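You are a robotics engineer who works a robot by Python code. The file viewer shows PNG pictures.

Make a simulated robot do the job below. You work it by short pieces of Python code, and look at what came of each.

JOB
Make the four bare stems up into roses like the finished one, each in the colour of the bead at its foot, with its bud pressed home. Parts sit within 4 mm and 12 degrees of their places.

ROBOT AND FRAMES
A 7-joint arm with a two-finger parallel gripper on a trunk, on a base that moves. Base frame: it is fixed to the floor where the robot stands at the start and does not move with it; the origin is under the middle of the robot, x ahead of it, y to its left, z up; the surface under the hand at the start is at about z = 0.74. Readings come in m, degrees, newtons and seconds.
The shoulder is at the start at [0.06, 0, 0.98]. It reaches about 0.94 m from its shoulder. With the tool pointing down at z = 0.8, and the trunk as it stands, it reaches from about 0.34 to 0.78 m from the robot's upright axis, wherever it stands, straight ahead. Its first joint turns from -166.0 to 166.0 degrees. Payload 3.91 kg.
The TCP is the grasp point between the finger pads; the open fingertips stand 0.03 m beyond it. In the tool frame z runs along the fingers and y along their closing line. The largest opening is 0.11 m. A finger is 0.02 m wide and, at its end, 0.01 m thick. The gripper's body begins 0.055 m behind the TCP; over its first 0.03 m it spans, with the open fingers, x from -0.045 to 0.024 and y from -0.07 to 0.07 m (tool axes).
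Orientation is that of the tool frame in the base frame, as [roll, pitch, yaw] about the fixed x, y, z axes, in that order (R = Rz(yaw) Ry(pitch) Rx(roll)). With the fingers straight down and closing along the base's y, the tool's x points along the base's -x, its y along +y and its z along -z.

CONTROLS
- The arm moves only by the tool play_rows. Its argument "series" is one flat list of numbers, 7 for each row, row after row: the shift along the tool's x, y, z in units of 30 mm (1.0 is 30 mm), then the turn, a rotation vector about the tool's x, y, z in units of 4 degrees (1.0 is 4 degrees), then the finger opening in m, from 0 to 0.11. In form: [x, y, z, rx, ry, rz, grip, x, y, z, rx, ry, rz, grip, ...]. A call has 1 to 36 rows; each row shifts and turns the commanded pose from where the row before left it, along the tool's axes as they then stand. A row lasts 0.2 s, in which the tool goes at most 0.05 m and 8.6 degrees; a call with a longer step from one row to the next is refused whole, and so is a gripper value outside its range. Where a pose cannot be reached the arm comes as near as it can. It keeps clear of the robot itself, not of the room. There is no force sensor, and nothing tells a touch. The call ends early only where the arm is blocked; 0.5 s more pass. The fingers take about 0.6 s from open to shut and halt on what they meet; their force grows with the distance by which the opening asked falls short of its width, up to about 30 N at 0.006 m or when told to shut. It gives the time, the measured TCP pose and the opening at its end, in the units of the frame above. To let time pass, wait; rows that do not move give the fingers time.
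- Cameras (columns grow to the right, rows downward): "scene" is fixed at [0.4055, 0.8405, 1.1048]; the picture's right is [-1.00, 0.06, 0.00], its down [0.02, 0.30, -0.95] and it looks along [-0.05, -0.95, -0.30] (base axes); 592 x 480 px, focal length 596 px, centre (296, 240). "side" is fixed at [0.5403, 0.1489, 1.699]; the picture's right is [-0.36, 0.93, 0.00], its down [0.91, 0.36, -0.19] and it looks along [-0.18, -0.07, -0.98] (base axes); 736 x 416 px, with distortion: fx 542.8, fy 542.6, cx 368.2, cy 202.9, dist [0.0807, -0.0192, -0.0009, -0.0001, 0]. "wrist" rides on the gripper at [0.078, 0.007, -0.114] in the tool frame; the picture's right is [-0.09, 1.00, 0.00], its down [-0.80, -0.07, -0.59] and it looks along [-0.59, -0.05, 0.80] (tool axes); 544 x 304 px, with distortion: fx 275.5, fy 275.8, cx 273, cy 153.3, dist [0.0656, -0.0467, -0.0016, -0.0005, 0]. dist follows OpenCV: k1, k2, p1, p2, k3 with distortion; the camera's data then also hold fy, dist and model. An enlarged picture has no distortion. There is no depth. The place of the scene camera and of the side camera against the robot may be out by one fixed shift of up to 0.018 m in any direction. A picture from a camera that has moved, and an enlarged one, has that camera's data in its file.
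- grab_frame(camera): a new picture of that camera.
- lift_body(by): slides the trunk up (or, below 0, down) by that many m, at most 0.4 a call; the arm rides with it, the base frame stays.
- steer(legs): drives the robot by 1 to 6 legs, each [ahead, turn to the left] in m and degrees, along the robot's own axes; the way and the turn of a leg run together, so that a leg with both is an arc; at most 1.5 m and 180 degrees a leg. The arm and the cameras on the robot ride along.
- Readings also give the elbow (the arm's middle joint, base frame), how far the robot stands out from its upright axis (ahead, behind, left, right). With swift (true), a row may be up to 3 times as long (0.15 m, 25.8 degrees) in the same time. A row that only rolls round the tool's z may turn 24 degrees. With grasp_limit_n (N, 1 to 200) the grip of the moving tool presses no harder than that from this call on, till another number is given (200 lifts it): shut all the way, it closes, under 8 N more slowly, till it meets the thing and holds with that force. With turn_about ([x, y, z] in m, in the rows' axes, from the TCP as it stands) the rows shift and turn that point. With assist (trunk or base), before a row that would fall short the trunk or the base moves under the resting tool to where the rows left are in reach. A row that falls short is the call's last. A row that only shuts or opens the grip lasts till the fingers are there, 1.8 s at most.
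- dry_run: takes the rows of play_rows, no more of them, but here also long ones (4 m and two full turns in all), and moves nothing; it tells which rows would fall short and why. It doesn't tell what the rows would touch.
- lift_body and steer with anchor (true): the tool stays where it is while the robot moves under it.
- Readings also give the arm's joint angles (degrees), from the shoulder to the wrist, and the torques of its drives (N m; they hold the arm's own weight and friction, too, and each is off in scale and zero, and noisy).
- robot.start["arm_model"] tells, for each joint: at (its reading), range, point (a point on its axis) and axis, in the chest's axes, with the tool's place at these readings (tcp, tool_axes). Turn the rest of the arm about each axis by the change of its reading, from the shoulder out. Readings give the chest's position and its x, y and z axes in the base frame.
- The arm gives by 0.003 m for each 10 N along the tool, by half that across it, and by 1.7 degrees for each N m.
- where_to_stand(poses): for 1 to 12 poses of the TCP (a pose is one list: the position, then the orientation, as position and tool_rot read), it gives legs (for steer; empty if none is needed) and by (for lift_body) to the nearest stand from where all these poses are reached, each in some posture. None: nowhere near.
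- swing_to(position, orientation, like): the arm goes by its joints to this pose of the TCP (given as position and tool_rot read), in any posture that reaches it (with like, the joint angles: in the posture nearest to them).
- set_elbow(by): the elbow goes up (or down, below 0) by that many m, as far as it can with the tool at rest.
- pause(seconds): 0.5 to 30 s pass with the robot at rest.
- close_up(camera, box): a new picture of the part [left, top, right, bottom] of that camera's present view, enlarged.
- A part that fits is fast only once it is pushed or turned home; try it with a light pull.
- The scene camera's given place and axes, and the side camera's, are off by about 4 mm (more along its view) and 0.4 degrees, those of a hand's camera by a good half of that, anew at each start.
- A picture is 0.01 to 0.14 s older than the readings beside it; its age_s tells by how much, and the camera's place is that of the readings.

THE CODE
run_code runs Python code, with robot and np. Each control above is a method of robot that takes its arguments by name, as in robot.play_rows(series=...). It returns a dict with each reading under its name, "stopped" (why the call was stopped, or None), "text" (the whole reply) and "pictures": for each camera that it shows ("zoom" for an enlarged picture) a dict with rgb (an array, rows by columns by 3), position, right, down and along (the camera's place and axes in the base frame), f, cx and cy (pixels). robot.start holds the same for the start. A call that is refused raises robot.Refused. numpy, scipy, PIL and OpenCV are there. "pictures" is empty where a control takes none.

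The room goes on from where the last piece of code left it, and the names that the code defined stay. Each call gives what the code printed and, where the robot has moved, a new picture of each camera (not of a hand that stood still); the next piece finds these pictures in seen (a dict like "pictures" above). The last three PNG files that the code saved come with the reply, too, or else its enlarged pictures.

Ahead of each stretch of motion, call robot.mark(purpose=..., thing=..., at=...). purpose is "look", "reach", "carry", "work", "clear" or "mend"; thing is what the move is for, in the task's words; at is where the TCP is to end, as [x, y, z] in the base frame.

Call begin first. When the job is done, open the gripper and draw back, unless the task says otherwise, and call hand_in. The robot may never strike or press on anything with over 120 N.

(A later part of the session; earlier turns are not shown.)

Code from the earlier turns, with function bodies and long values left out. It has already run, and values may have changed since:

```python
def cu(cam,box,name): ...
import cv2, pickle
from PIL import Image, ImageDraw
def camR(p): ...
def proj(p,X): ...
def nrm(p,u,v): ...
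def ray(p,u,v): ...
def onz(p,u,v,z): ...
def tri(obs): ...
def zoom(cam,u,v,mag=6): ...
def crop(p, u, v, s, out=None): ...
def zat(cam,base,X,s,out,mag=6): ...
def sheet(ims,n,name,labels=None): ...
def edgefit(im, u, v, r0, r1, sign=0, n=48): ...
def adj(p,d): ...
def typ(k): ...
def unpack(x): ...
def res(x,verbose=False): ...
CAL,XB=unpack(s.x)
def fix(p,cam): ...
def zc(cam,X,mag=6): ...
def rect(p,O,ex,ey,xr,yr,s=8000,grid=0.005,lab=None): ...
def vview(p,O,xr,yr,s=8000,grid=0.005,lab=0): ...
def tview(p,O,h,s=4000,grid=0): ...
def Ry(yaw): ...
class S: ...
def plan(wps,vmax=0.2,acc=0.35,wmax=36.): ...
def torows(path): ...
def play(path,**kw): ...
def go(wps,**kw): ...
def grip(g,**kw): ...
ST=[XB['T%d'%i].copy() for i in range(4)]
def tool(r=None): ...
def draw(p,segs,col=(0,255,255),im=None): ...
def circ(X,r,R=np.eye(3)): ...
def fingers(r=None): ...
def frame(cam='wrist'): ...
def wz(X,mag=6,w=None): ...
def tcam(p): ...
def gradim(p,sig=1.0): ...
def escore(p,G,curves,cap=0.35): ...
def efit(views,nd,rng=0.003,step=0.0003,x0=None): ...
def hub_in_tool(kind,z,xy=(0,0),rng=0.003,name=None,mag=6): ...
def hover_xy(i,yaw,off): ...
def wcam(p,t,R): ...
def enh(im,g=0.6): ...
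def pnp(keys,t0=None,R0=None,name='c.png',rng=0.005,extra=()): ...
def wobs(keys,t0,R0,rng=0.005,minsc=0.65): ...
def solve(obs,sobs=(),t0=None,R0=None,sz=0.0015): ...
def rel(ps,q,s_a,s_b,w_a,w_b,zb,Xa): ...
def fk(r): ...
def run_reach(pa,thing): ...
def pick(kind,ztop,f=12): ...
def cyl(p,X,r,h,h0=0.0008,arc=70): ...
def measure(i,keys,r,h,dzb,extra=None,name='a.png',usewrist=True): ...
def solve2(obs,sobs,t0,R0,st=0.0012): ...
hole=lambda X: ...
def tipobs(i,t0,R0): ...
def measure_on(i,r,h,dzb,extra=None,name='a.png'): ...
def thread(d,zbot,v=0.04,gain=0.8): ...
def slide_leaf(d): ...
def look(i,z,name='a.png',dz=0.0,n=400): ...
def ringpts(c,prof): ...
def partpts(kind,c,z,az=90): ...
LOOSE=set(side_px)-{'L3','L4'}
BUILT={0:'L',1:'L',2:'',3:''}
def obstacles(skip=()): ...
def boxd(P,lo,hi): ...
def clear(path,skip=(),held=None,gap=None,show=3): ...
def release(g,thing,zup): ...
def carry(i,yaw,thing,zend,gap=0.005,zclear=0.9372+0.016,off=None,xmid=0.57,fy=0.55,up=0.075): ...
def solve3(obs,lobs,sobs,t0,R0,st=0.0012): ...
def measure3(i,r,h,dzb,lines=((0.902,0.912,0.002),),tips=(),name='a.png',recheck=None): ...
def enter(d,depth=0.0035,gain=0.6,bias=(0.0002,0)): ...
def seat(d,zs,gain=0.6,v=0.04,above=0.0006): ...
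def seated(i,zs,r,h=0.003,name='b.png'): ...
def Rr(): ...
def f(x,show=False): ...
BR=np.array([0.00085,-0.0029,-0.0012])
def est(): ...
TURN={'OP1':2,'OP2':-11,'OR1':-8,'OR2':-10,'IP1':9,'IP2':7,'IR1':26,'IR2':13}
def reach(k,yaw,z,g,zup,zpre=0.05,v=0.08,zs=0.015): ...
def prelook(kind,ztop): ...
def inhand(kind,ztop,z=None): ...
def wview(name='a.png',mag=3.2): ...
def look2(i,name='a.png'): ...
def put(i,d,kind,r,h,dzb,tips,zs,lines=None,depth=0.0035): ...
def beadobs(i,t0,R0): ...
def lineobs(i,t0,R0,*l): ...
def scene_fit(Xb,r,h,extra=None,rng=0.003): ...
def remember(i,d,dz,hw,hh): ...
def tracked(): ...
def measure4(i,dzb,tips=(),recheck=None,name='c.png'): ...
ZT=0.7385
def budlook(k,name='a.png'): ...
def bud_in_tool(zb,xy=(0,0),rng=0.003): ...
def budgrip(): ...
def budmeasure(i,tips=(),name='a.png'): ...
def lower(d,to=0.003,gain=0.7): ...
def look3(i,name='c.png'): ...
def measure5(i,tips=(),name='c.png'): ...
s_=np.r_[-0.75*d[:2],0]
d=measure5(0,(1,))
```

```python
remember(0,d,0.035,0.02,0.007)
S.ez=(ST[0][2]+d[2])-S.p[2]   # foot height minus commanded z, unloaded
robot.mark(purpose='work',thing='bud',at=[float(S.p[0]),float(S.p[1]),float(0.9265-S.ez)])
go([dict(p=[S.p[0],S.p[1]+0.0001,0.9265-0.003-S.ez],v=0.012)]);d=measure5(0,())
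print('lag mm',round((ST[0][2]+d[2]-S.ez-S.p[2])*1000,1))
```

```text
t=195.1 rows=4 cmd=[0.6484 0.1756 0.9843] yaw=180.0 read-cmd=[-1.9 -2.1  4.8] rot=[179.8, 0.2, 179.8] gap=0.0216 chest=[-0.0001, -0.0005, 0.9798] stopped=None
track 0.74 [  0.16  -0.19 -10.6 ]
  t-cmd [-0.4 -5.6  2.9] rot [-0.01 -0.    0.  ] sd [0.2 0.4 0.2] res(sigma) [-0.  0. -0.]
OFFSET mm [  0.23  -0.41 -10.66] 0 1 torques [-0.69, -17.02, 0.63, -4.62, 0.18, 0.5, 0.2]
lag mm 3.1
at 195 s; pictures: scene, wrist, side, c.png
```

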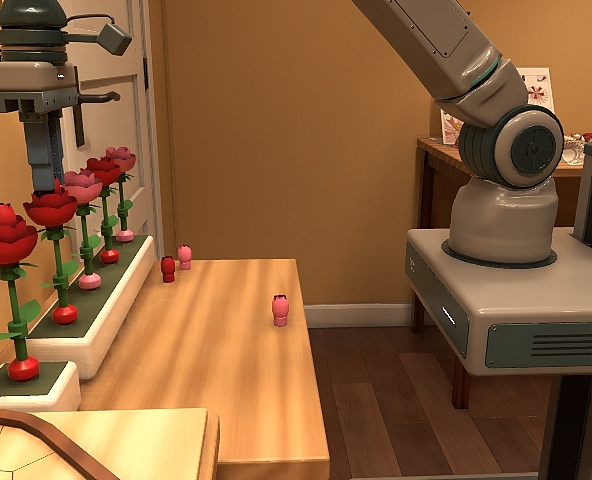

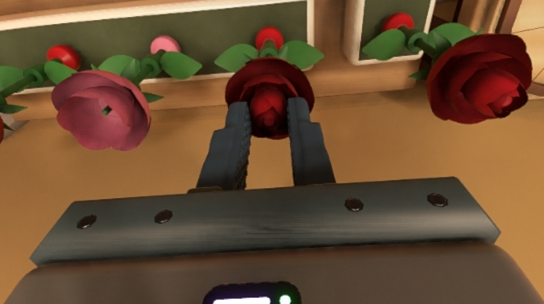

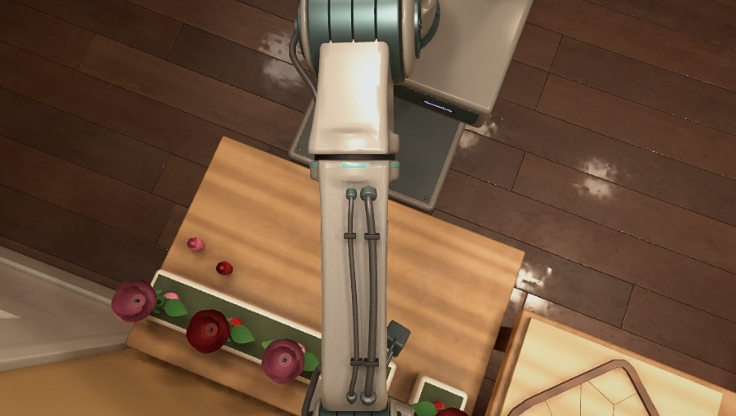

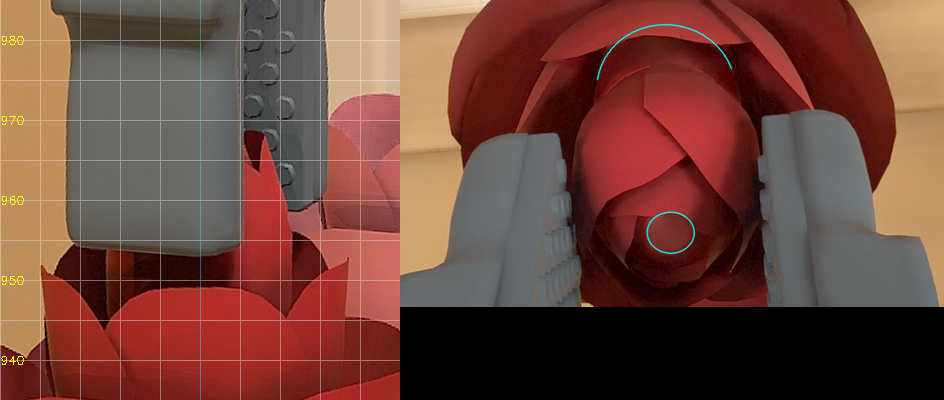

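```python
go([dict(p=[S.p[0],S.p[1],0.9265-0.0065-S.ez],v=0.012)]);d=measure5(0,())
print('lag mm',round((ST[0][2]+d[2]-S.ez-S.p[2])*1000,1))
```

```text
t=195.7 rows=2 cmd=[0.6484 0.1756 0.9808] yaw=180.0 read-cmd=[-1.9 -2.1  8.3] rot=[179.8, 0.2, 179.8] gap=0.0216 chest=[-0.0002, -0.0013, 0.9799] stopped=None
track 0.4 [  0.14  -0.19 -11.74]
  t-cmd [-0.4 -5.7  5.3] rot [-0.01 -0.    0.  ] sd [0.2 0.4 0.2] res(sigma) [-0.   0.  -0.1]
OFFSET mm [  0.22  -0.45 -11.79] 0 1 torques [-0.16, -13.08, 0.25, -3.47, 0.17, -0.08, 0.11]
lag mm 5.4
at 196 s; pictures: scene, wrist, side, c.png
```

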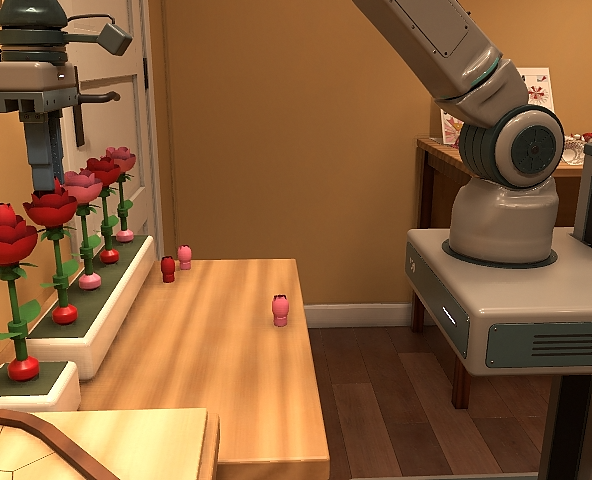

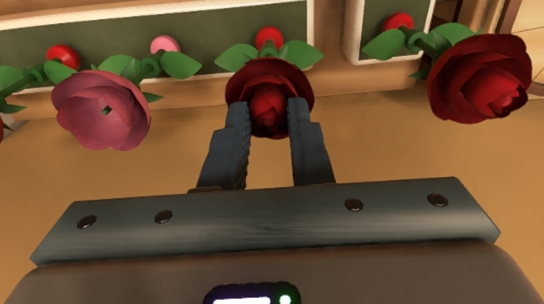

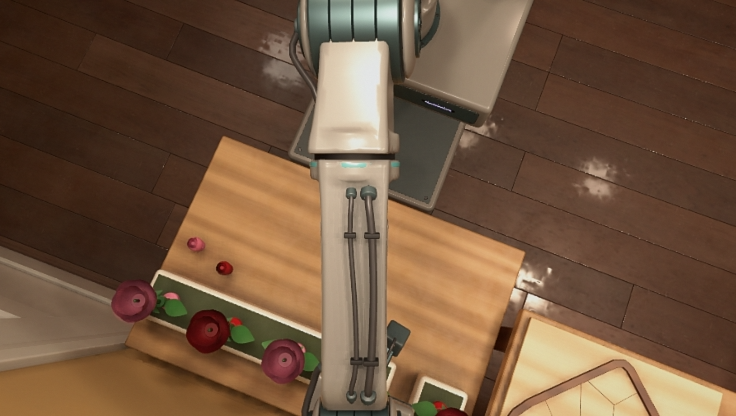

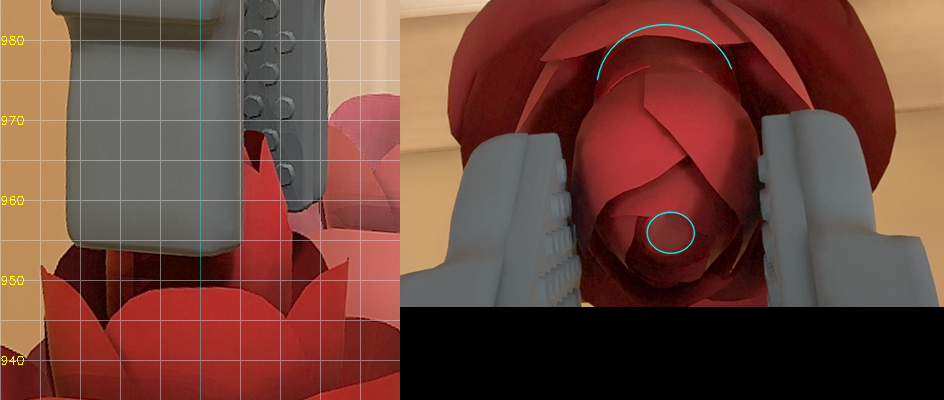

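```python
def tracked(Xp=None):
    T,dz,hw,hh,Xb,p0=S.ref
    if Xp is None:
        Xp=Xb+S.p-p0;Xp[2]=max(Xp[2],0.9265) if S.zb>0.058 else Xp[2]
    O=Xp+[0,0,dz];ps=zc('scene',O);m=0.005
    I=vview(ps,O,(-hw-m,hw+m),(-hh-m,hh+m),s=8000,grid=0)
    f=lambda a:np.ascontiguousarray(np.concatenate([g for g in gradim({'rgb':a},1.5)],-1)[...,[0,1,3,4]])
    C=cv2.matchTemplate(f(I),f(T)[4:-4,4:-4],cv2.TM_CCORR_NORMED);_,sc,_,(u,v)=cv2.minMaxLoc(C)
    du=dv=0
    if 0<u<C.shape[1]-1 and 0<v<C.shape[0]-1:
        du=0.5*(C[v,u-1]-C[v,u+1])/(C[v,u-1]-2*C[v,u]+C[v,u+1]);dv=0.5*(C[v-1,u]-C[v+1,u])/(C[v-1,u]-2*C[v,u]+C[v+1,u])
    dd=O-ps['position'];ex=np.cross(dd,[0,0,1]);ex/=np.linalg.norm(ex)
    X=Xp+ex*((u+du-4)/8000-m)+[0,0,m-(v+dv-4)/8000]
    return ps,proj(ps,X),sc,X
d=measure5(0,(),'b.png');zh=ST[0][2]+d[2]
go([dict(p=[S.p[0],S.p[1],zh+0.0022-S.ez],v=0.015)]);d=measure5(0,())
print('rise mm',round((ST[0][2]+d[2]-zh)*1000,2),'lag mm',round((ST[0][2]+d[2]-S.ez-S.p[2])*1000,1))
```

```text
track 0.73 [  0.17  -0.18 -10.62]
  t-cmd [-0.4 -5.7  6.4] rot [-0. -0.  0.] sd [0.2 0.4 0.2] res(sigma) [-0.  0. -0.]
OFFSET mm [  0.26  -0.45 -10.69] 0 1 torques [-0.16, -13.08, 0.25, -3.47, 0.17, -0.08, 0.11]
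t=196.7 rows=4 cmd=[0.6484 0.1756 0.9895] yaw=180.0 read-cmd=[-1.6 -2.1 -0.4] rot=[179.9, 0.0, 179.9] gap=0.0216 chest=[0.0017, 0.0, 0.98] stopped=None
track 0.72 [  0.22  -0.16 -10.58]
  t-cmd [-0.1 -5.8 -2.3] rot [ 0. -0.  0.] sd [0.2 0.4 0.2] res(sigma) [-0.  0. -0.]
OFFSET mm [  0.37  -0.57 -10.68] 0 1 torques [-0.52, -22.78, 0.58, -9.38, -0.01, -0.01, 0.2]
rise mm 0.01 lag mm -2.2
at 197 s; pictures: scene, wrist, side, b.png, c.png
```

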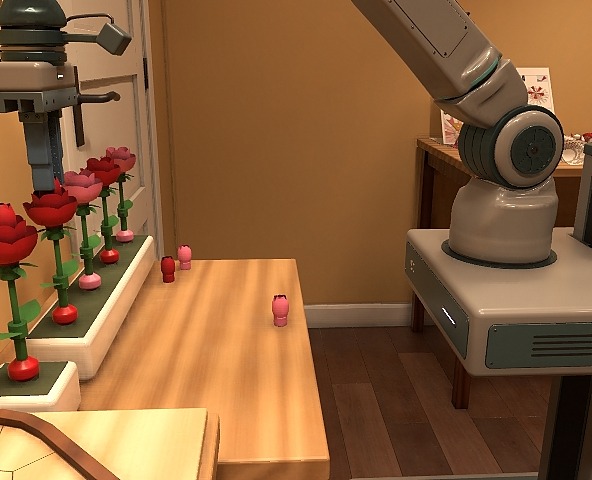

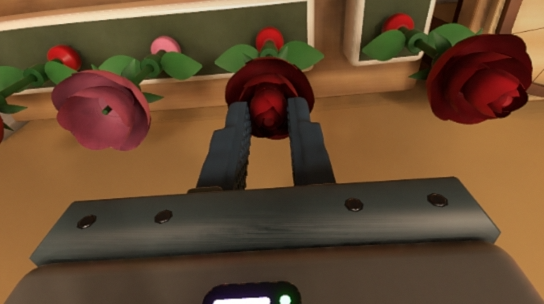

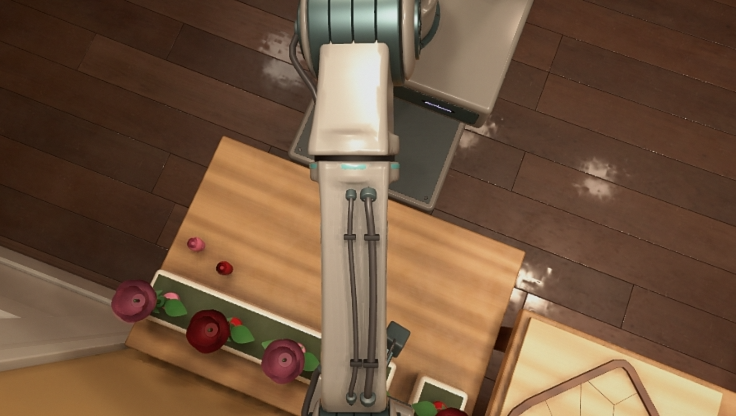

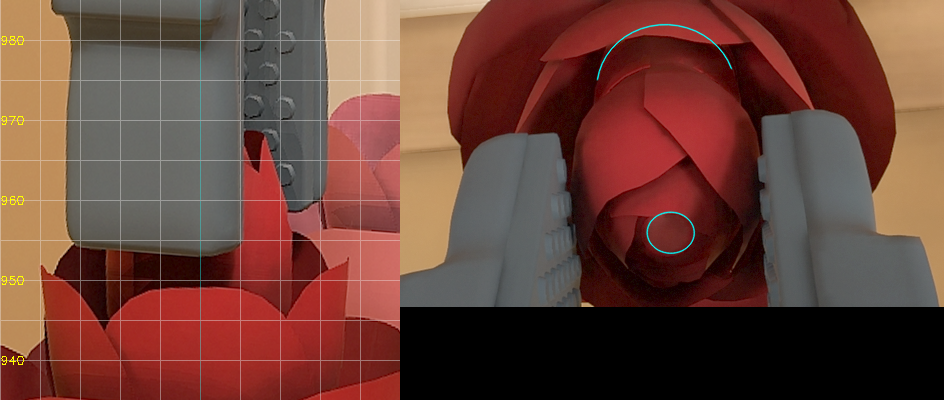

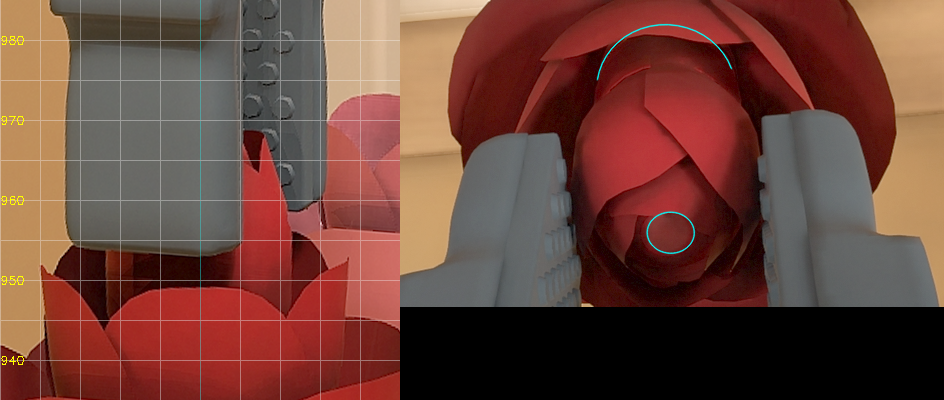

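```python
BUILT[0]='LCOIB';OFF=np.array([0.0004,0.0054])
release(0.036,'bud',1.02)
pa=plan(reach('BP2',180-TURN['BP2'],0.7993,0.036,S.p[2]+0.045,zpre=0.05,v=0.06,zs=0.02));c=clear(pa,['BP2',('S',0)],show=3);c2=clear(pa,['BP2'],show=2)
assert c>0.007 and c2>0.002
run_reach(pa,'bud');LOOSE.discard('BP2');budlook('BP2')
```

```text
t=197.3 rows=1 cmd=[0.6484 0.1756 0.9895] yaw=180.0 read-cmd=[ 0.5 -1.4  0.8] rot=[179.8, 0.0, 179.9] gap=0.0357 chest=[0.0015, 0.0001, 0.9803] stopped=None
clear [(('S1', 'finger'), np.float64(54.2), 5.0), (('S4', 'finger'), np.float64(73.0), 0.0), (('S1', 'body'), np.float64(88.2), 6.75)]
clear [(('S0', 'finger'), np.float64(4.3), 0.0), (('S1', 'finger'), np.float64(54.2), 5.0)]
t=200.9 rows=16 cmd=[0.3908 0.073  0.7993] yaw=182.0 read-cmd=[-1.2 -3.6  2.5] rot=[-179.9, -0.1, -178.0] gap=0.0357 chest=[-0.0, 0.0005, 0.9816] stopped=None
TCP above table 0.0624 est-cmd [-1.7 -3.1  2.8]
at 201 s; pictures: scene, wrist, side, a.png
```

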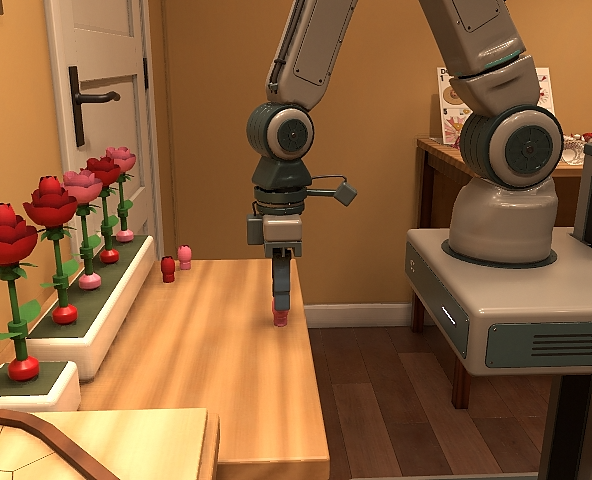

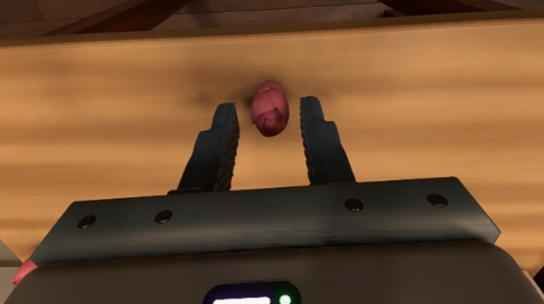

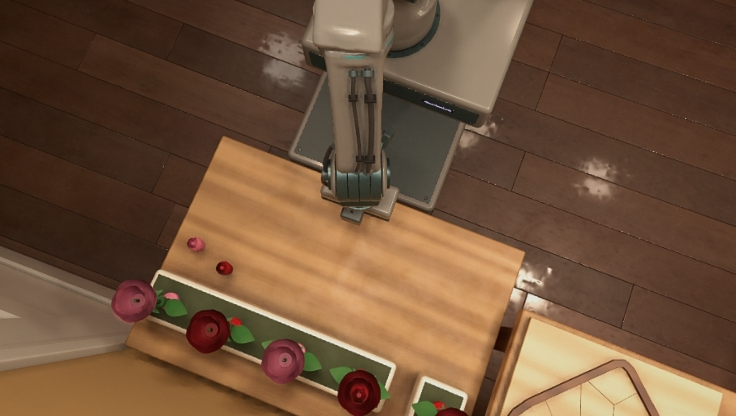

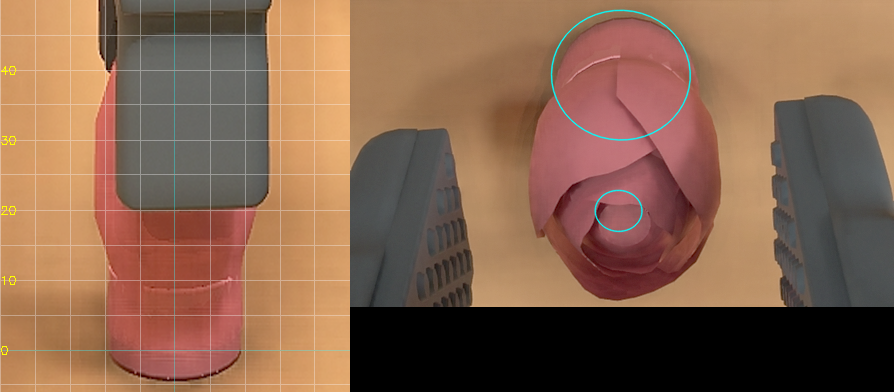

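```python
def budgrip(zb):
    hb,ht,im=bud_in_tool(zb,rng=0.004)
    if abs(hb[1]+0.0005)>0.0013:
        p=S.p+Ry(S.yaw)@[0,0.7*(hb[1]+0.0005),0];play([np.r_[p,S.yaw,0.032],np.r_[p,S.yaw,0.029]])
    grip(0.0,grasp_limit_n=30)
    S.zb=zb;S.h,S.k,S.im=bud_in_tool(S.zb)
budgrip(0.0611);assert 0.0195<S.r['finger_gap']<0.024
pa=carry(1,180,'bud',0.9265+S.zb,gap=0.022,zclear=0.970,off=np.array([0.0005,0.0052]),xmid=0.57,fy=0.7,up=0.085);c=clear(pa[:-2],held=(0.012,0.012,0.04),gap=0.022,show=3);assert c>0.006
play(pa)
d=budmeasure(1,(2,))
O=ST[1]+d;Image.fromarray(enh(vview(zc('scene',O+[0,0,.02]),O,(-.025,.025),(-0.012,.045),s=6000,lab=0),.7)).save('b.png')
```

```text
bud foot [-0.57  0.49] 0.78 knob [-1.12  0.6 ] 0.61
t=201.5 rows=1 cmd=[0.3908 0.073  0.7993] yaw=182.0 read-cmd=[-1.1 -3.5  2.3] rot=[-179.9, -0.1, -178.0] gap=0.0215 chest=[-0.0, 0.0005, 0.9816] stopped=None
bud foot [-0.62 -0.15] 0.83 knob [-1.21 -0.02] 0.61
clear [(('S1', 'held'), np.float64(17.7), 11.5), (('S1', 'finger'), np.float64(48.9), 11.75), (('S0', 'held'), np.float64(74.4), 12.0)]
t=204.8 rows=14 cmd=[0.6477 0.0672 1.0213] yaw=180.0 read-cmd=[-2.8 -1.5  2. ] rot=[-179.7, -0.2, 180.0] gap=0.0215 chest=[-0.0, 0.0005, 0.9816] stopped=None
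bud foot [-0.47 -0.18] 0.88 knob [-1.21  0.  ] 0.63
shift [ 0.15 -0.02  0.  ] [-0.01  0.03  0.  ]
by readings [-1.84  0.59 23.2 ] scene score 0.86
  t-cmd [-1.8 -4.3 -0.6] rot [ 0.    0.01 -0.03] sd [0.2 0.4 0.2] res(sigma) [ 0.  -0.4 -0.   0.2 -0. ]
OFFSET mm [-1.57  0.74 22.32]  t-est [ 1.1 -2.7 -2.1]
at 205 s; pictures: scene, wrist, side, a.png, b.png
```

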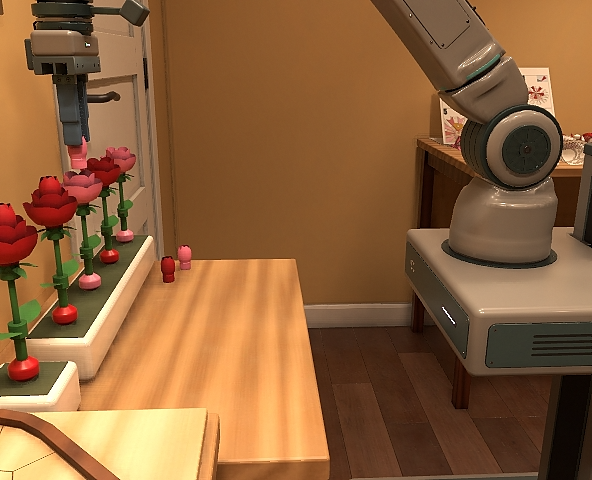

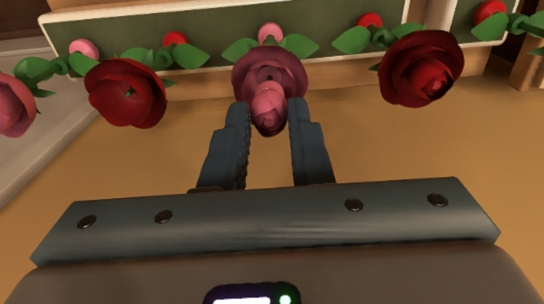

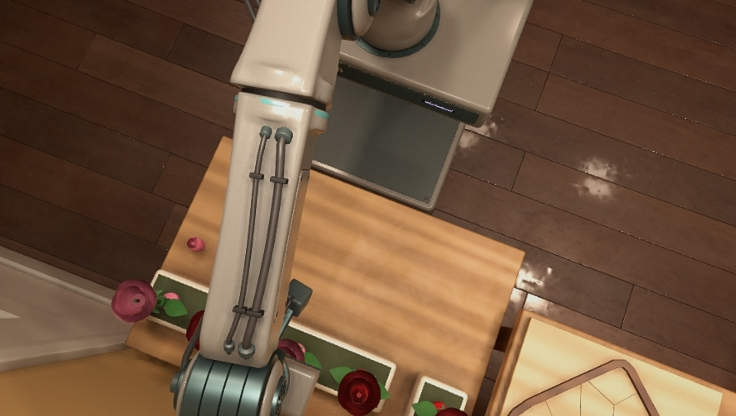

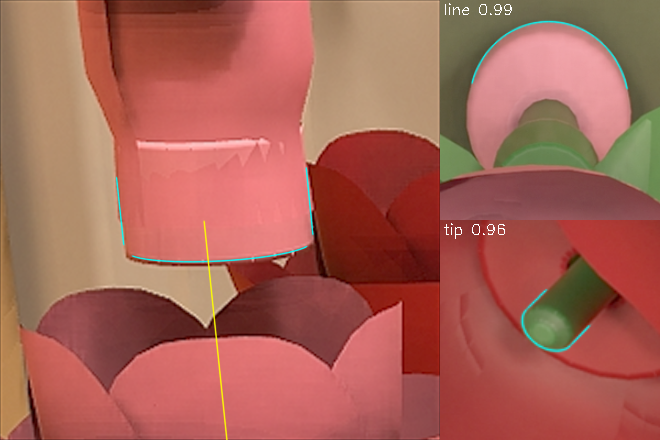

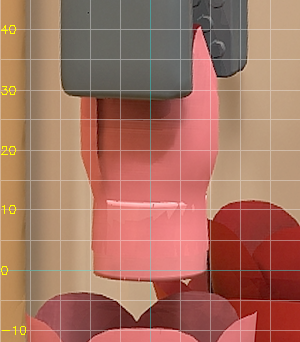

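```python
d[2]-=0.0003
remember(1,d,0.036,0.02,0.009)
lower(d,to=0.003,gain=0.7);d=measure5(1,(2,))
```

```text
t=205.9 rows=3 cmd=[0.6488 0.0667 1.0023] yaw=180.0 read-cmd=[-1.7 -2.2  1.8] rot=[-179.7, -0.2, 180.0] gap=0.0215 chest=[0.0005, -0.0003, 0.9789] stopped=None
track 0.78 [-0.16  0.32  4.35]
  t-cmd [-1.3 -5.   0.2] rot [ 0.01  0.   -0.02] sd [0.2 0.4 0.2] res(sigma) [-0.2 -0.1  0.   0.  -0. ]
OFFSET mm [ 0.09 -0.53  4.19] 1 1 torques [-0.01, -19.51, 0.37, -7.82, -0.08, -0.04, 0.16]
at 206 s; pictures: scene, wrist, side, c.png
```

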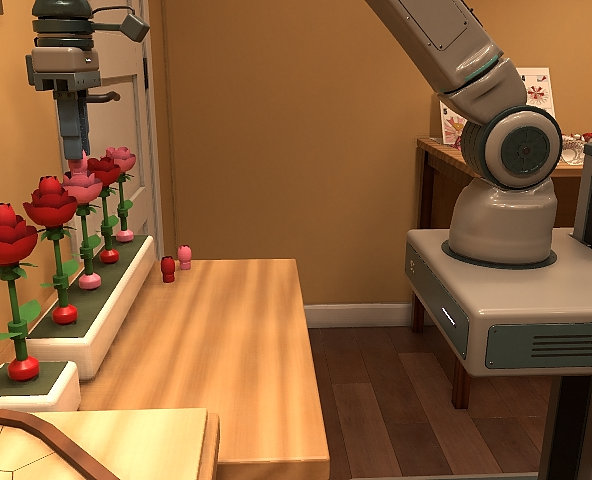

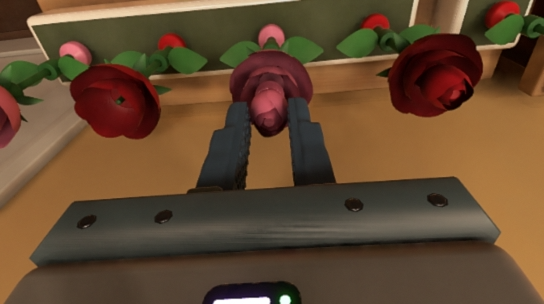

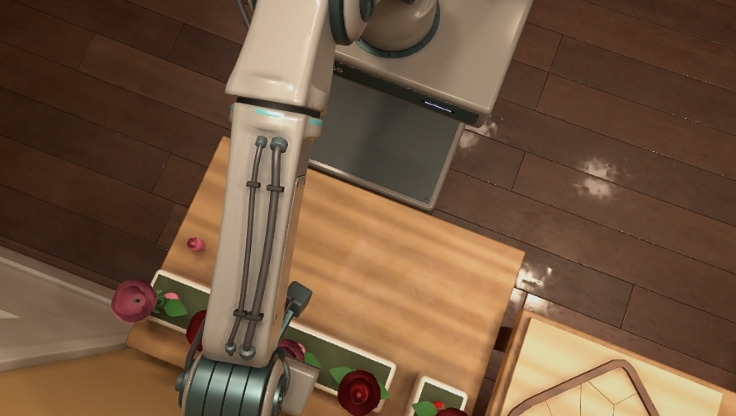

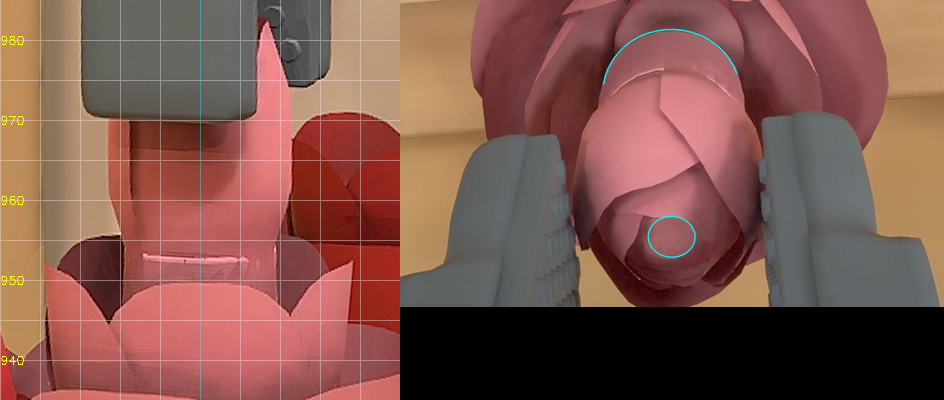

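```python
remember(1,d,0.036,0.02,0.009);S.ez=(ST[1][2]+d[2])-S.p[2]
enter(d,depth=0.004,gain=0.55,bias=(0.0,0));d=measure5(1,(2,))
```

```text
t=206.8 rows=3 cmd=[0.6487 0.067  0.9941] yaw=180.0 read-cmd=[-1.1 -1.5  0.9] rot=[-179.7, -0.3, 180.0] gap=0.0215 chest=[0.0005, -0.0003, 0.979] stopped=None
track 0.79 [ 0.38 -0.13 -3.61]
  t-cmd [-0.6 -5.4  0.5] rot [-0.03  0.01 -0.  ] sd [0.2 0.4 0.2] res(sigma) [ 0.9 -0.4 -0.2 -0.   0.3]
OFFSET mm [ 0.49 -0.47 -3.73] 1 1 torques [0.08, -19.6, 0.08, -8.12, -0.12, -0.28, 0.13]
at 207 s; pictures: scene, wrist, side, c.png
```

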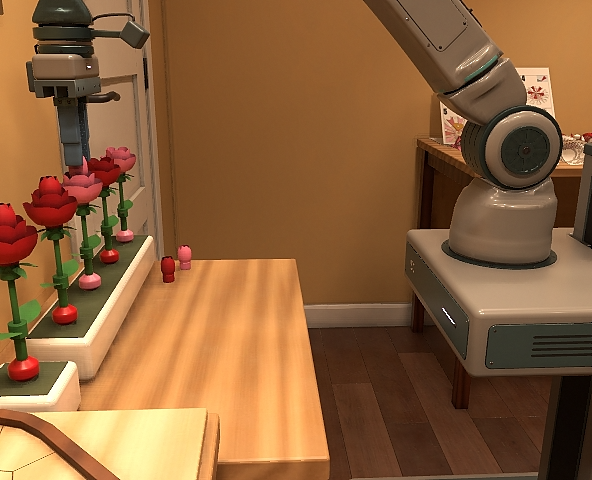

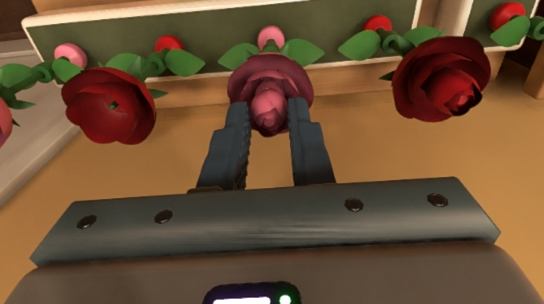

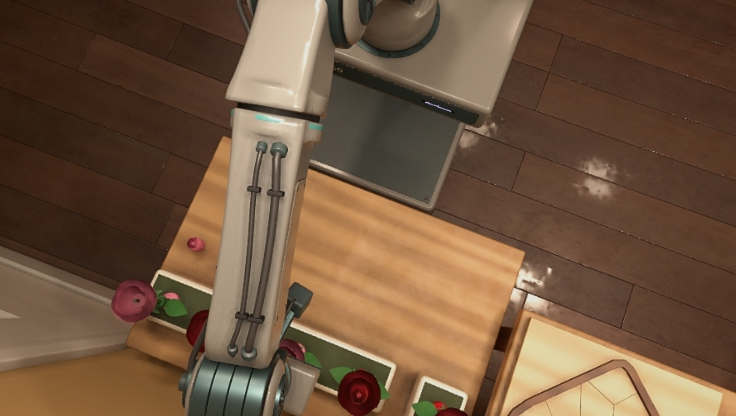

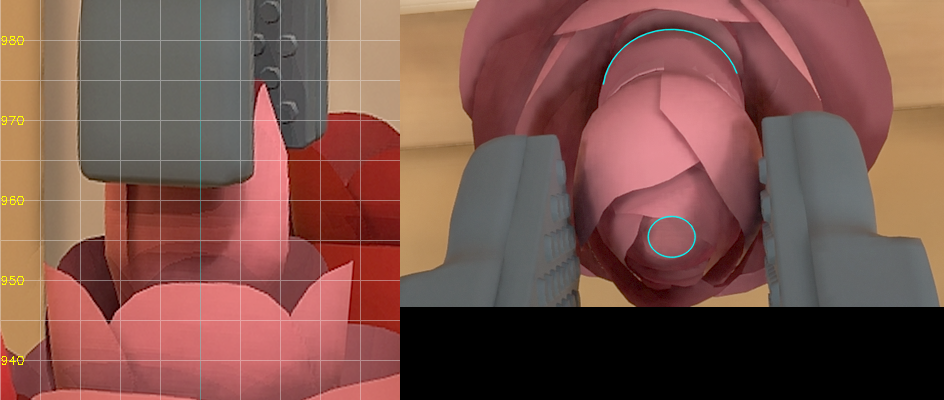

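```python
def press_pull(i,d,over=0.0065,pull=0.0024):
    remember(i,d,0.037,0.02,0.006);S.ez=((ST[i][2]+d[2])-S.p[2]+S.ez)/2
    robot.mark(purpose='work',thing='bud',at=[float(S.p[0]),float(S.p[1]),float(0.9265-S.ez)])
    xy=S.p[:2]-0.5*d[:2]
    go([dict(p=[*xy,S.p[2]-0.003],v=0.015,r=0.001),dict(p=[*xy,0.9265-over-S.ez],v=0.015)]);d=measure5(i,(),'b.png');zh=ST[i][2]+d[2]
    print('pressed: foot',round(zh,4),'lag mm',round((zh-S.ez-S.p[2])*1000,1));assert abs(zh-0.9265)<0.0007
    go([dict(p=[*xy,zh+pull-S.ez],v=0.015)]);d=measure5(i,())
    print('pulled: rise mm',round((ST[i][2]+d[2]-zh)*1000,2),'lag mm',round((ST[i][2]+d[2]-S.ez-S.p[2])*1000,1));return d
d=press_pull(1,d)
```

```text
t=207.9 rows=5 cmd=[0.6485 0.0672 0.9807] yaw=180.0 read-cmd=[-2.9 -1.8  9.3] rot=[-179.9, 0.2, 179.7] gap=0.0215 chest=[-0.0018, -0.0006, 0.98] stopped=None
track 0.88 [  0.16  -0.26 -10.41]
  t-cmd [-1.3 -5.2  7.2] rot [-0.01 -0.    0.  ] sd [0.2 0.4 0.2] res(sigma) [-0.   0.  -0.1]
OFFSET mm [  0.12  -0.14 -10.38] 0 1 torques [-0.05, -11.61, -0.21, -2.85, -0.05, -0.24, 0.17]
pressed: foot 0.9269 lag mm 6.9
t=209.0 rows=4 cmd=[0.6485 0.0672 0.99  ] yaw=180.0 read-cmd=[-2.7 -1.8  0. ] rot=[-179.8, -0.2, 179.8] gap=0.0215 chest=[0.0002, -0.0006, 0.9786] stopped=None
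track 0.88 [  0.23  -0.24 -10.34]
  t-cmd [-0.8 -5.1 -1.9] rot [ 0. -0.  0.] sd [0.2 0.4 0.2] res(sigma) [ 0.  0. -0.]
OFFSET mm [  0.18  -0.12 -10.31] 0 1 torques [-0.28, -22.0, 0.55, -9.59, -0.02, -0.13, 0.15]
pulled: rise mm 0.07 lag mm -2.3
at 209 s; pictures: scene, wrist, side, b.png, c.png
```

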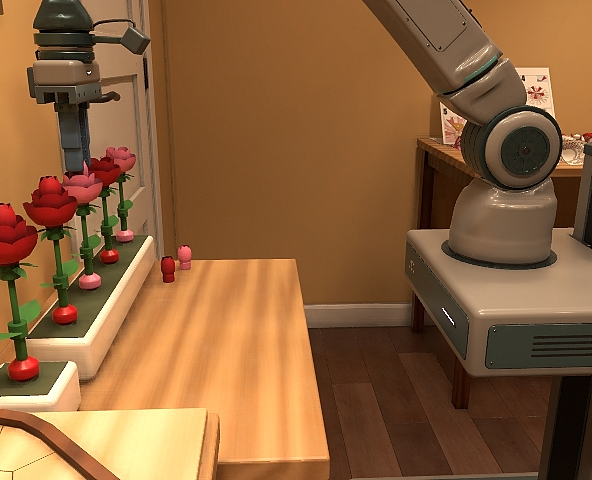

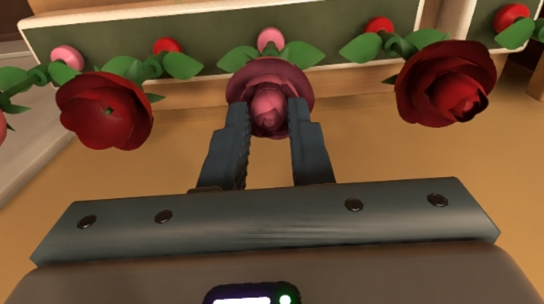

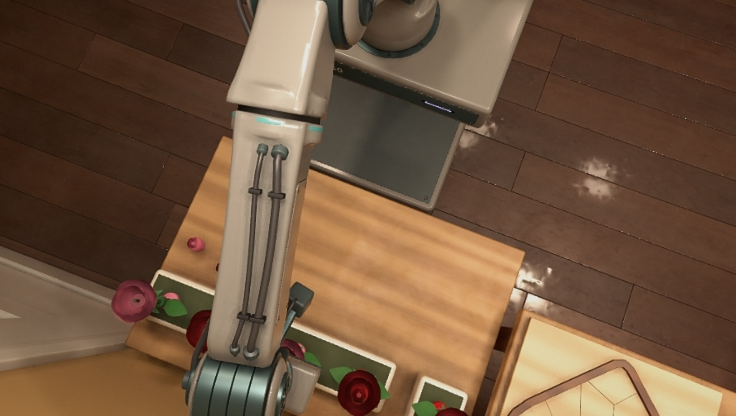

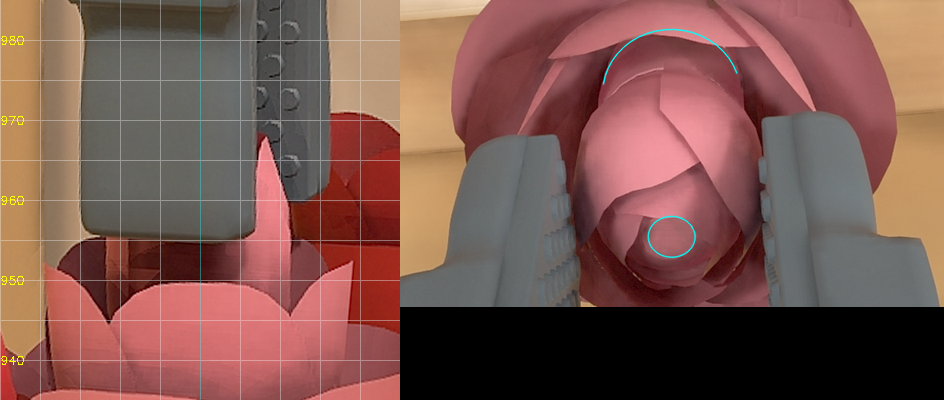

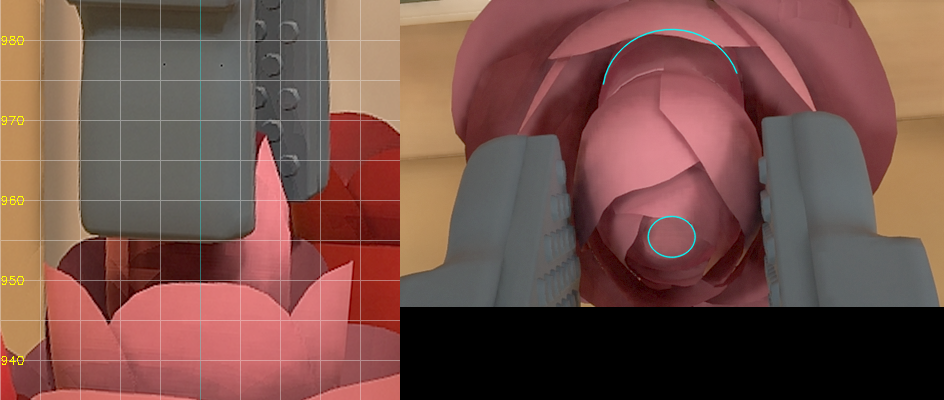

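```python
def clear(path,skip=(),held=None,gap=None,show=3):
    ob=obstacles(skip);best={};pp=np.vstack([np.r_[S.p,S.yaw,S.g],path])
    def cyld(Q,r,z0,z1):
        d=np.stack([np.hypot(Q[:,0],Q[:,1])-r,np.maximum(z0-Q[:,2],Q[:,2]-z1)],1);return (np.linalg.norm(np.maximum(d,0),axis=1)+np.minimum(d.max(1),0)).min()
    for j in np.arange(0,len(pp)-1+1e-6,0.25):
        a=int(min(j,len(pp)-2));q=pp[a]+(pp[a+1]-pp[a])*(j-a);t=q[:3]-np.r_[OFF,0.001];R=Ry(q[3]);g=(gap or q[4])/2
        for k,P in ob.items():
            Q=(P-t)@R;A=Q.copy();A[:,1]=abs(A[:,1])
            ds={'finger':min(boxd(A,[-.01,g,0.008],[.01,g+.01,.03]).min(),boxd(A,[-.011,g,-.055],[.011,g+.016,.008]).min()),
                'body':min(boxd(Q,[-.024,-.07,-.11],[.024,.07,-.054]).min(),boxd(Q,[-.046,-.021,-.12],[0,.021,-.058]).min()),
                'wrist':min(cyld(Q,0.042,-0.16,-0.10),cyld(Q,0.07,-0.3,-0.16)),'cam':boxd(Q,[.06,-.02,-.15],[.102,.035,-.105]).min()}
            if held: ds['held']=boxd(Q,[-held[0],-held[1],S.zb-held[2]],[held[0],held[1],S.zb]).min()
            for n,v in ds.items():
                if v<best.get((k,n),(9,))[0]: best[k,n]=(v,j)
    b=sorted(best.items(),key=lambda e:e[1][0]);print('clear',[(k,float(round(v[0]*1000,1)),float(v[1])) for k,v in b[:show]]);return b[0][1][0]
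BUILT[1]='LCOIB';OFF=np.array([0.0008,0.0052])
release(0.036,'bud',1.02)
pa=plan(reach('BR1',180-TURN['BR1'],0.7990,0.036,S.p[2]+0.04,zpre=0.15,v=0.06,zs=0.02));c=clear(pa,['BR1',('S',1)],show=5);c2=clear(pa,['BR1'],show=2)
assert c>0.007 and c2>0.002
run_reach(pa,'bud');LOOSE.discard('BR1');budlook('BR1')
```

```text
t=209.6 rows=1 cmd=[0.6485 0.0672 0.99  ] yaw=180.0 read-cmd=[-1.  -2.2  1.8] rot=[-179.8, -0.2, 179.8] gap=0.0357 chest=[0.0001, -0.0006, 0.9788] stopped=None
clear [(('S3', 'wrist'), 3.8, 15.0), (('S2', 'wrist'), 9.7, 15.0), (('S3', 'body'), 14.1, 10.5), (('planter', 'finger'), 17.7, 14.75), (('S2', 'body'), 19.4, 10.75)]
clear [(('S3', 'wrist'), 3.8, 15.0), (('S1', 'finger'), 4.8, 0.0)]
Traceback (most recent call last):
  File "code106", line 20, in <module>
    assert c>0.007 and c2>0.002
           ^^^^^^^^^^^^^^^^^^^^
AssertionError
at 210 s; pictures: scene, wrist, side
```

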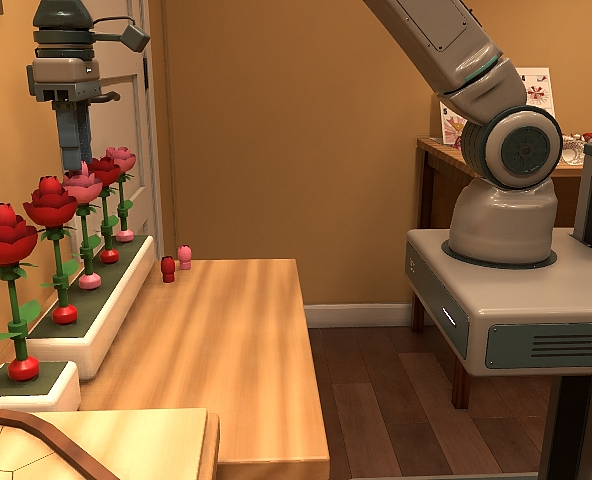

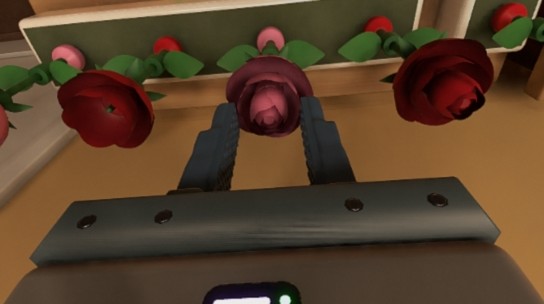

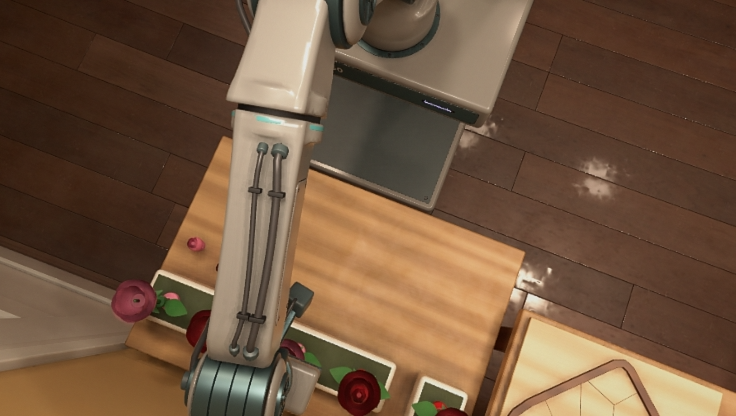

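```python
run_reach(pa,'bud');LOOSE.discard('BR1');budlook('BR1')
```

```text
t=213.1 rows=15 cmd=[ 0.5718 -0.1032  0.799 ] yaw=191.0 read-cmd=[-2.6 -1.1 -0.9] rot=[-179.8, 0.2, -168.9] gap=0.0357 chest=[-0.0001, -0.0007, 0.9788] stopped=None
TCP above table 0.0591 est-cmd [-2.5 -1.3 -0.2]
at 213 s; pictures: scene, wrist, side, a.png
```

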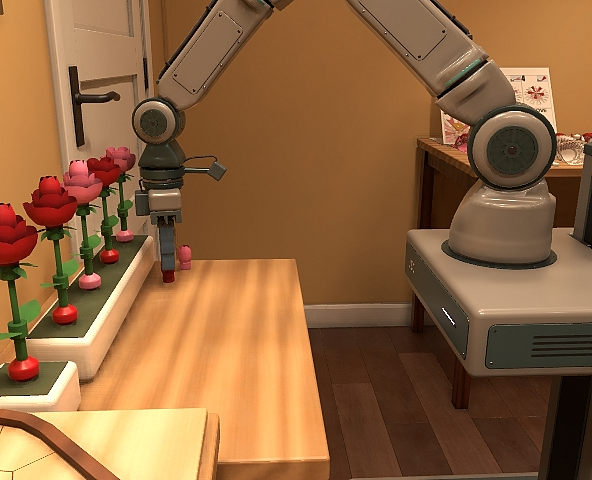

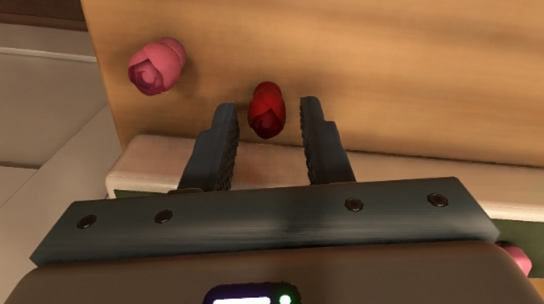

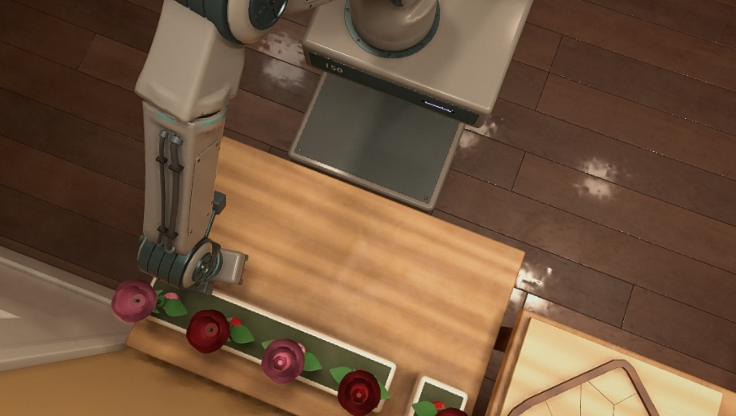

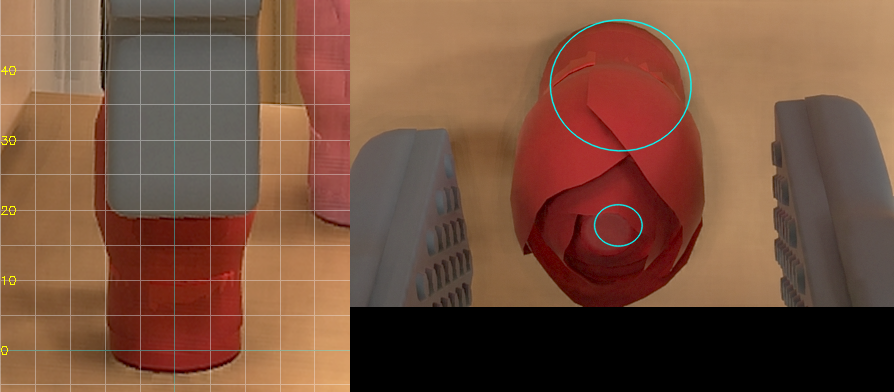

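```python
p=S.p+Ry(S.yaw)@[0,-0.0006,0]+[0,0,0.0021];play([np.r_[p,S.yaw,0.032],np.r_[p,S.yaw,0.029]])
grip(0.0,grasp_limit_n=30);assert 0.0195<S.r['finger_gap']<0.024
O=np.r_[XB['BR1'][:2],ZT];a=enh(vview(zc('scene',O+[0,0,.03]),O,(-.025,.025),(-0.006,.05),s=7000,lab=0),.7)
S.zb=0.0604;S.h,S.k,S.im=bud_in_tool(S.zb);print(est()[2]+BR[2]-ZT)
Image.fromarray(np.hstack([a,np.pad(S.im,((0,a.shape[0]-307),(0,0),(0,0)))])).save('c.png')
pa=carry(2,180,'bud',0.9265+S.zb,gap=0.022,zclear=0.970,off=np.array([0.0010,0.0049]),xmid=0.57,fy=0.35,up=0.085);c=clear(pa[3:-2],held=(0.012,0.012,0.04),gap=0.022,show=4)
print(pa[:,:4].round(3).tolist())
```

```text
t=213.7 rows=2 cmd=[ 0.5719 -0.1037  0.8011] yaw=191.0 read-cmd=[-0.2 -2.7 -0.5] rot=[-179.8, 0.2, -168.9] gap=0.0295 chest=[0.0001, -0.0007, 0.9788] stopped=None
t=214.3 rows=1 cmd=[ 0.5719 -0.1037  0.8011] yaw=191.0 read-cmd=[-0.2 -2.7 -0.5] rot=[-179.8, 0.2, -168.9] gap=0.0217 chest=[0.0001, -0.0007, 0.9788] stopped=None
bud foot [ 1.17 -0.8 ] 0.95 knob [ 0.08 -0.23] 0.57
0.06123818327353625
clear [(('S3', 'wrist'), 5.9, 0.0), (('S2', 'wrist'), 10.9, 0.0), (('S3', 'body'), 14.2, 0.5), (('S2', 'held'), 17.8, 6.75)]
[[0.572, -0.104, 0.809, 191.0], [0.572, -0.104, 0.83, 191.0], [0.572, -0.104, 0.861, 190.948], [0.572, -0.102, 0.892, 190.519], [0.572, -0.098, 0.922, 189.657], [0.572, -0.093, 0.957, 188.35], [0.572, -0.087, 0.994, 186.953], [0.584, -0.077, 1.023, 185.041], [0.611, -0.061, 1.033, 182.724], [0.635, -0.048, 1.033, 181.033], [0.649, -0.041, 1.028, 180.087], [0.65, -0.041, 1.021, 180.0]]
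at 214 s; pictures: scene, wrist, side, c.png
```

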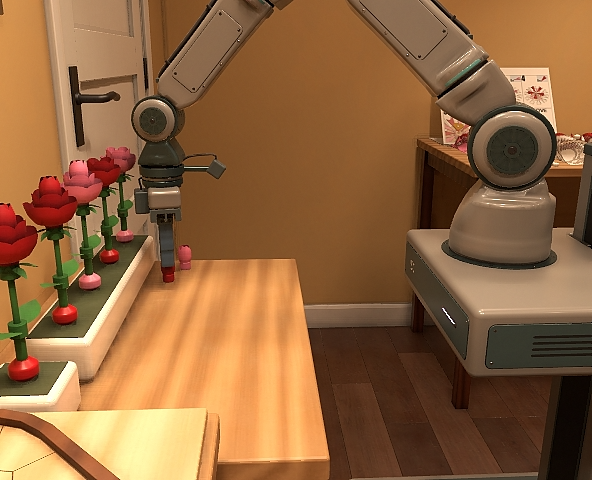

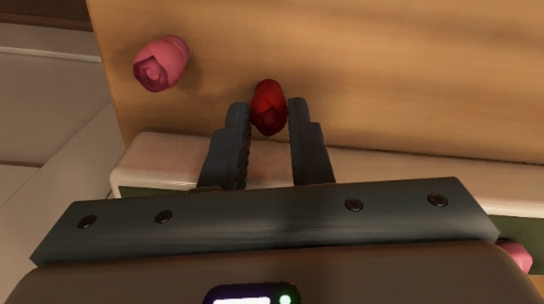

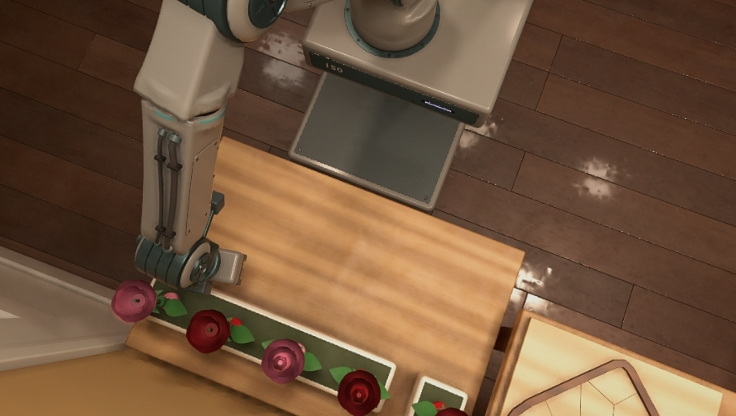

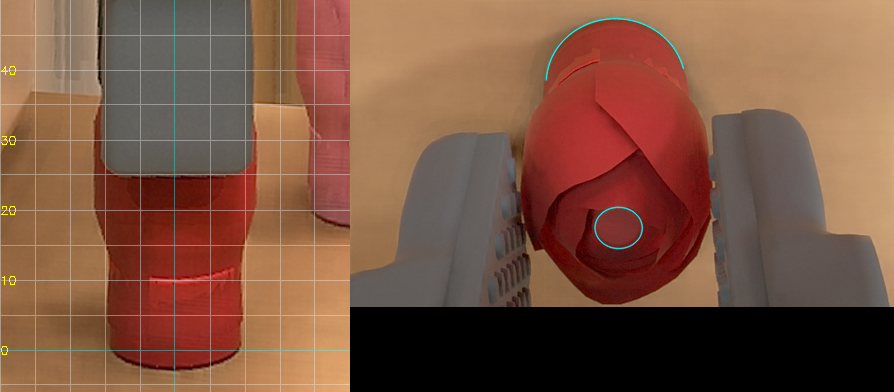

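```python
S.zb=0.0610;S.h,S.k,S.im=bud_in_tool(S.zb)
pa=carry(2,180,'bud',0.9265+S.zb,gap=0.022,zclear=0.970,off=np.array([0.0008,0.0050]),xmid=0.57,fy=0.35,up=0.085)
play(pa)
d=budmeasure(2,(3,))
O=ST[2]+d;Image.fromarray(enh(vview(zc('scene',O+[0,0,.02]),O,(-.025,.025),(-0.012,.045),s=6000,lab=0),.7)).save('b.png')
```

```text
bud foot [ 0.95 -0.81] 0.94 knob [ 0.11 -0.46] 0.56
t=217.2 rows=12 cmd=[ 0.6495 -0.0404  1.0212] yaw=180.0 read-cmd=[-0.8 -3.   0.4] rot=[-180.0, -0.1, -179.7] gap=0.0217 chest=[0.0001, -0.0006, 0.9787] stopped=None
bud foot [ 0.88 -0.88] 0.84 knob [-0.17 -0.08] 0.67
shift [-0.07 -0.07  0.  ] [-0.28  0.38  0.  ]
by readings [ 0.41 -0.95 21.63] scene score 0.85
  t-cmd [ 0.1 -6.2 -1.5] rot [ 0.01 -0.01 -0.01] sd [0.2 0.4 0.1] res(sigma) [-0.3  0.1  0.1  0.1 -0.1]
OFFSET mm [ 0.86 -1.12 21.45]  t-est [ 1.3 -3.1 -1.4]
at 217 s; pictures: scene, wrist, side, a.png, b.png
```

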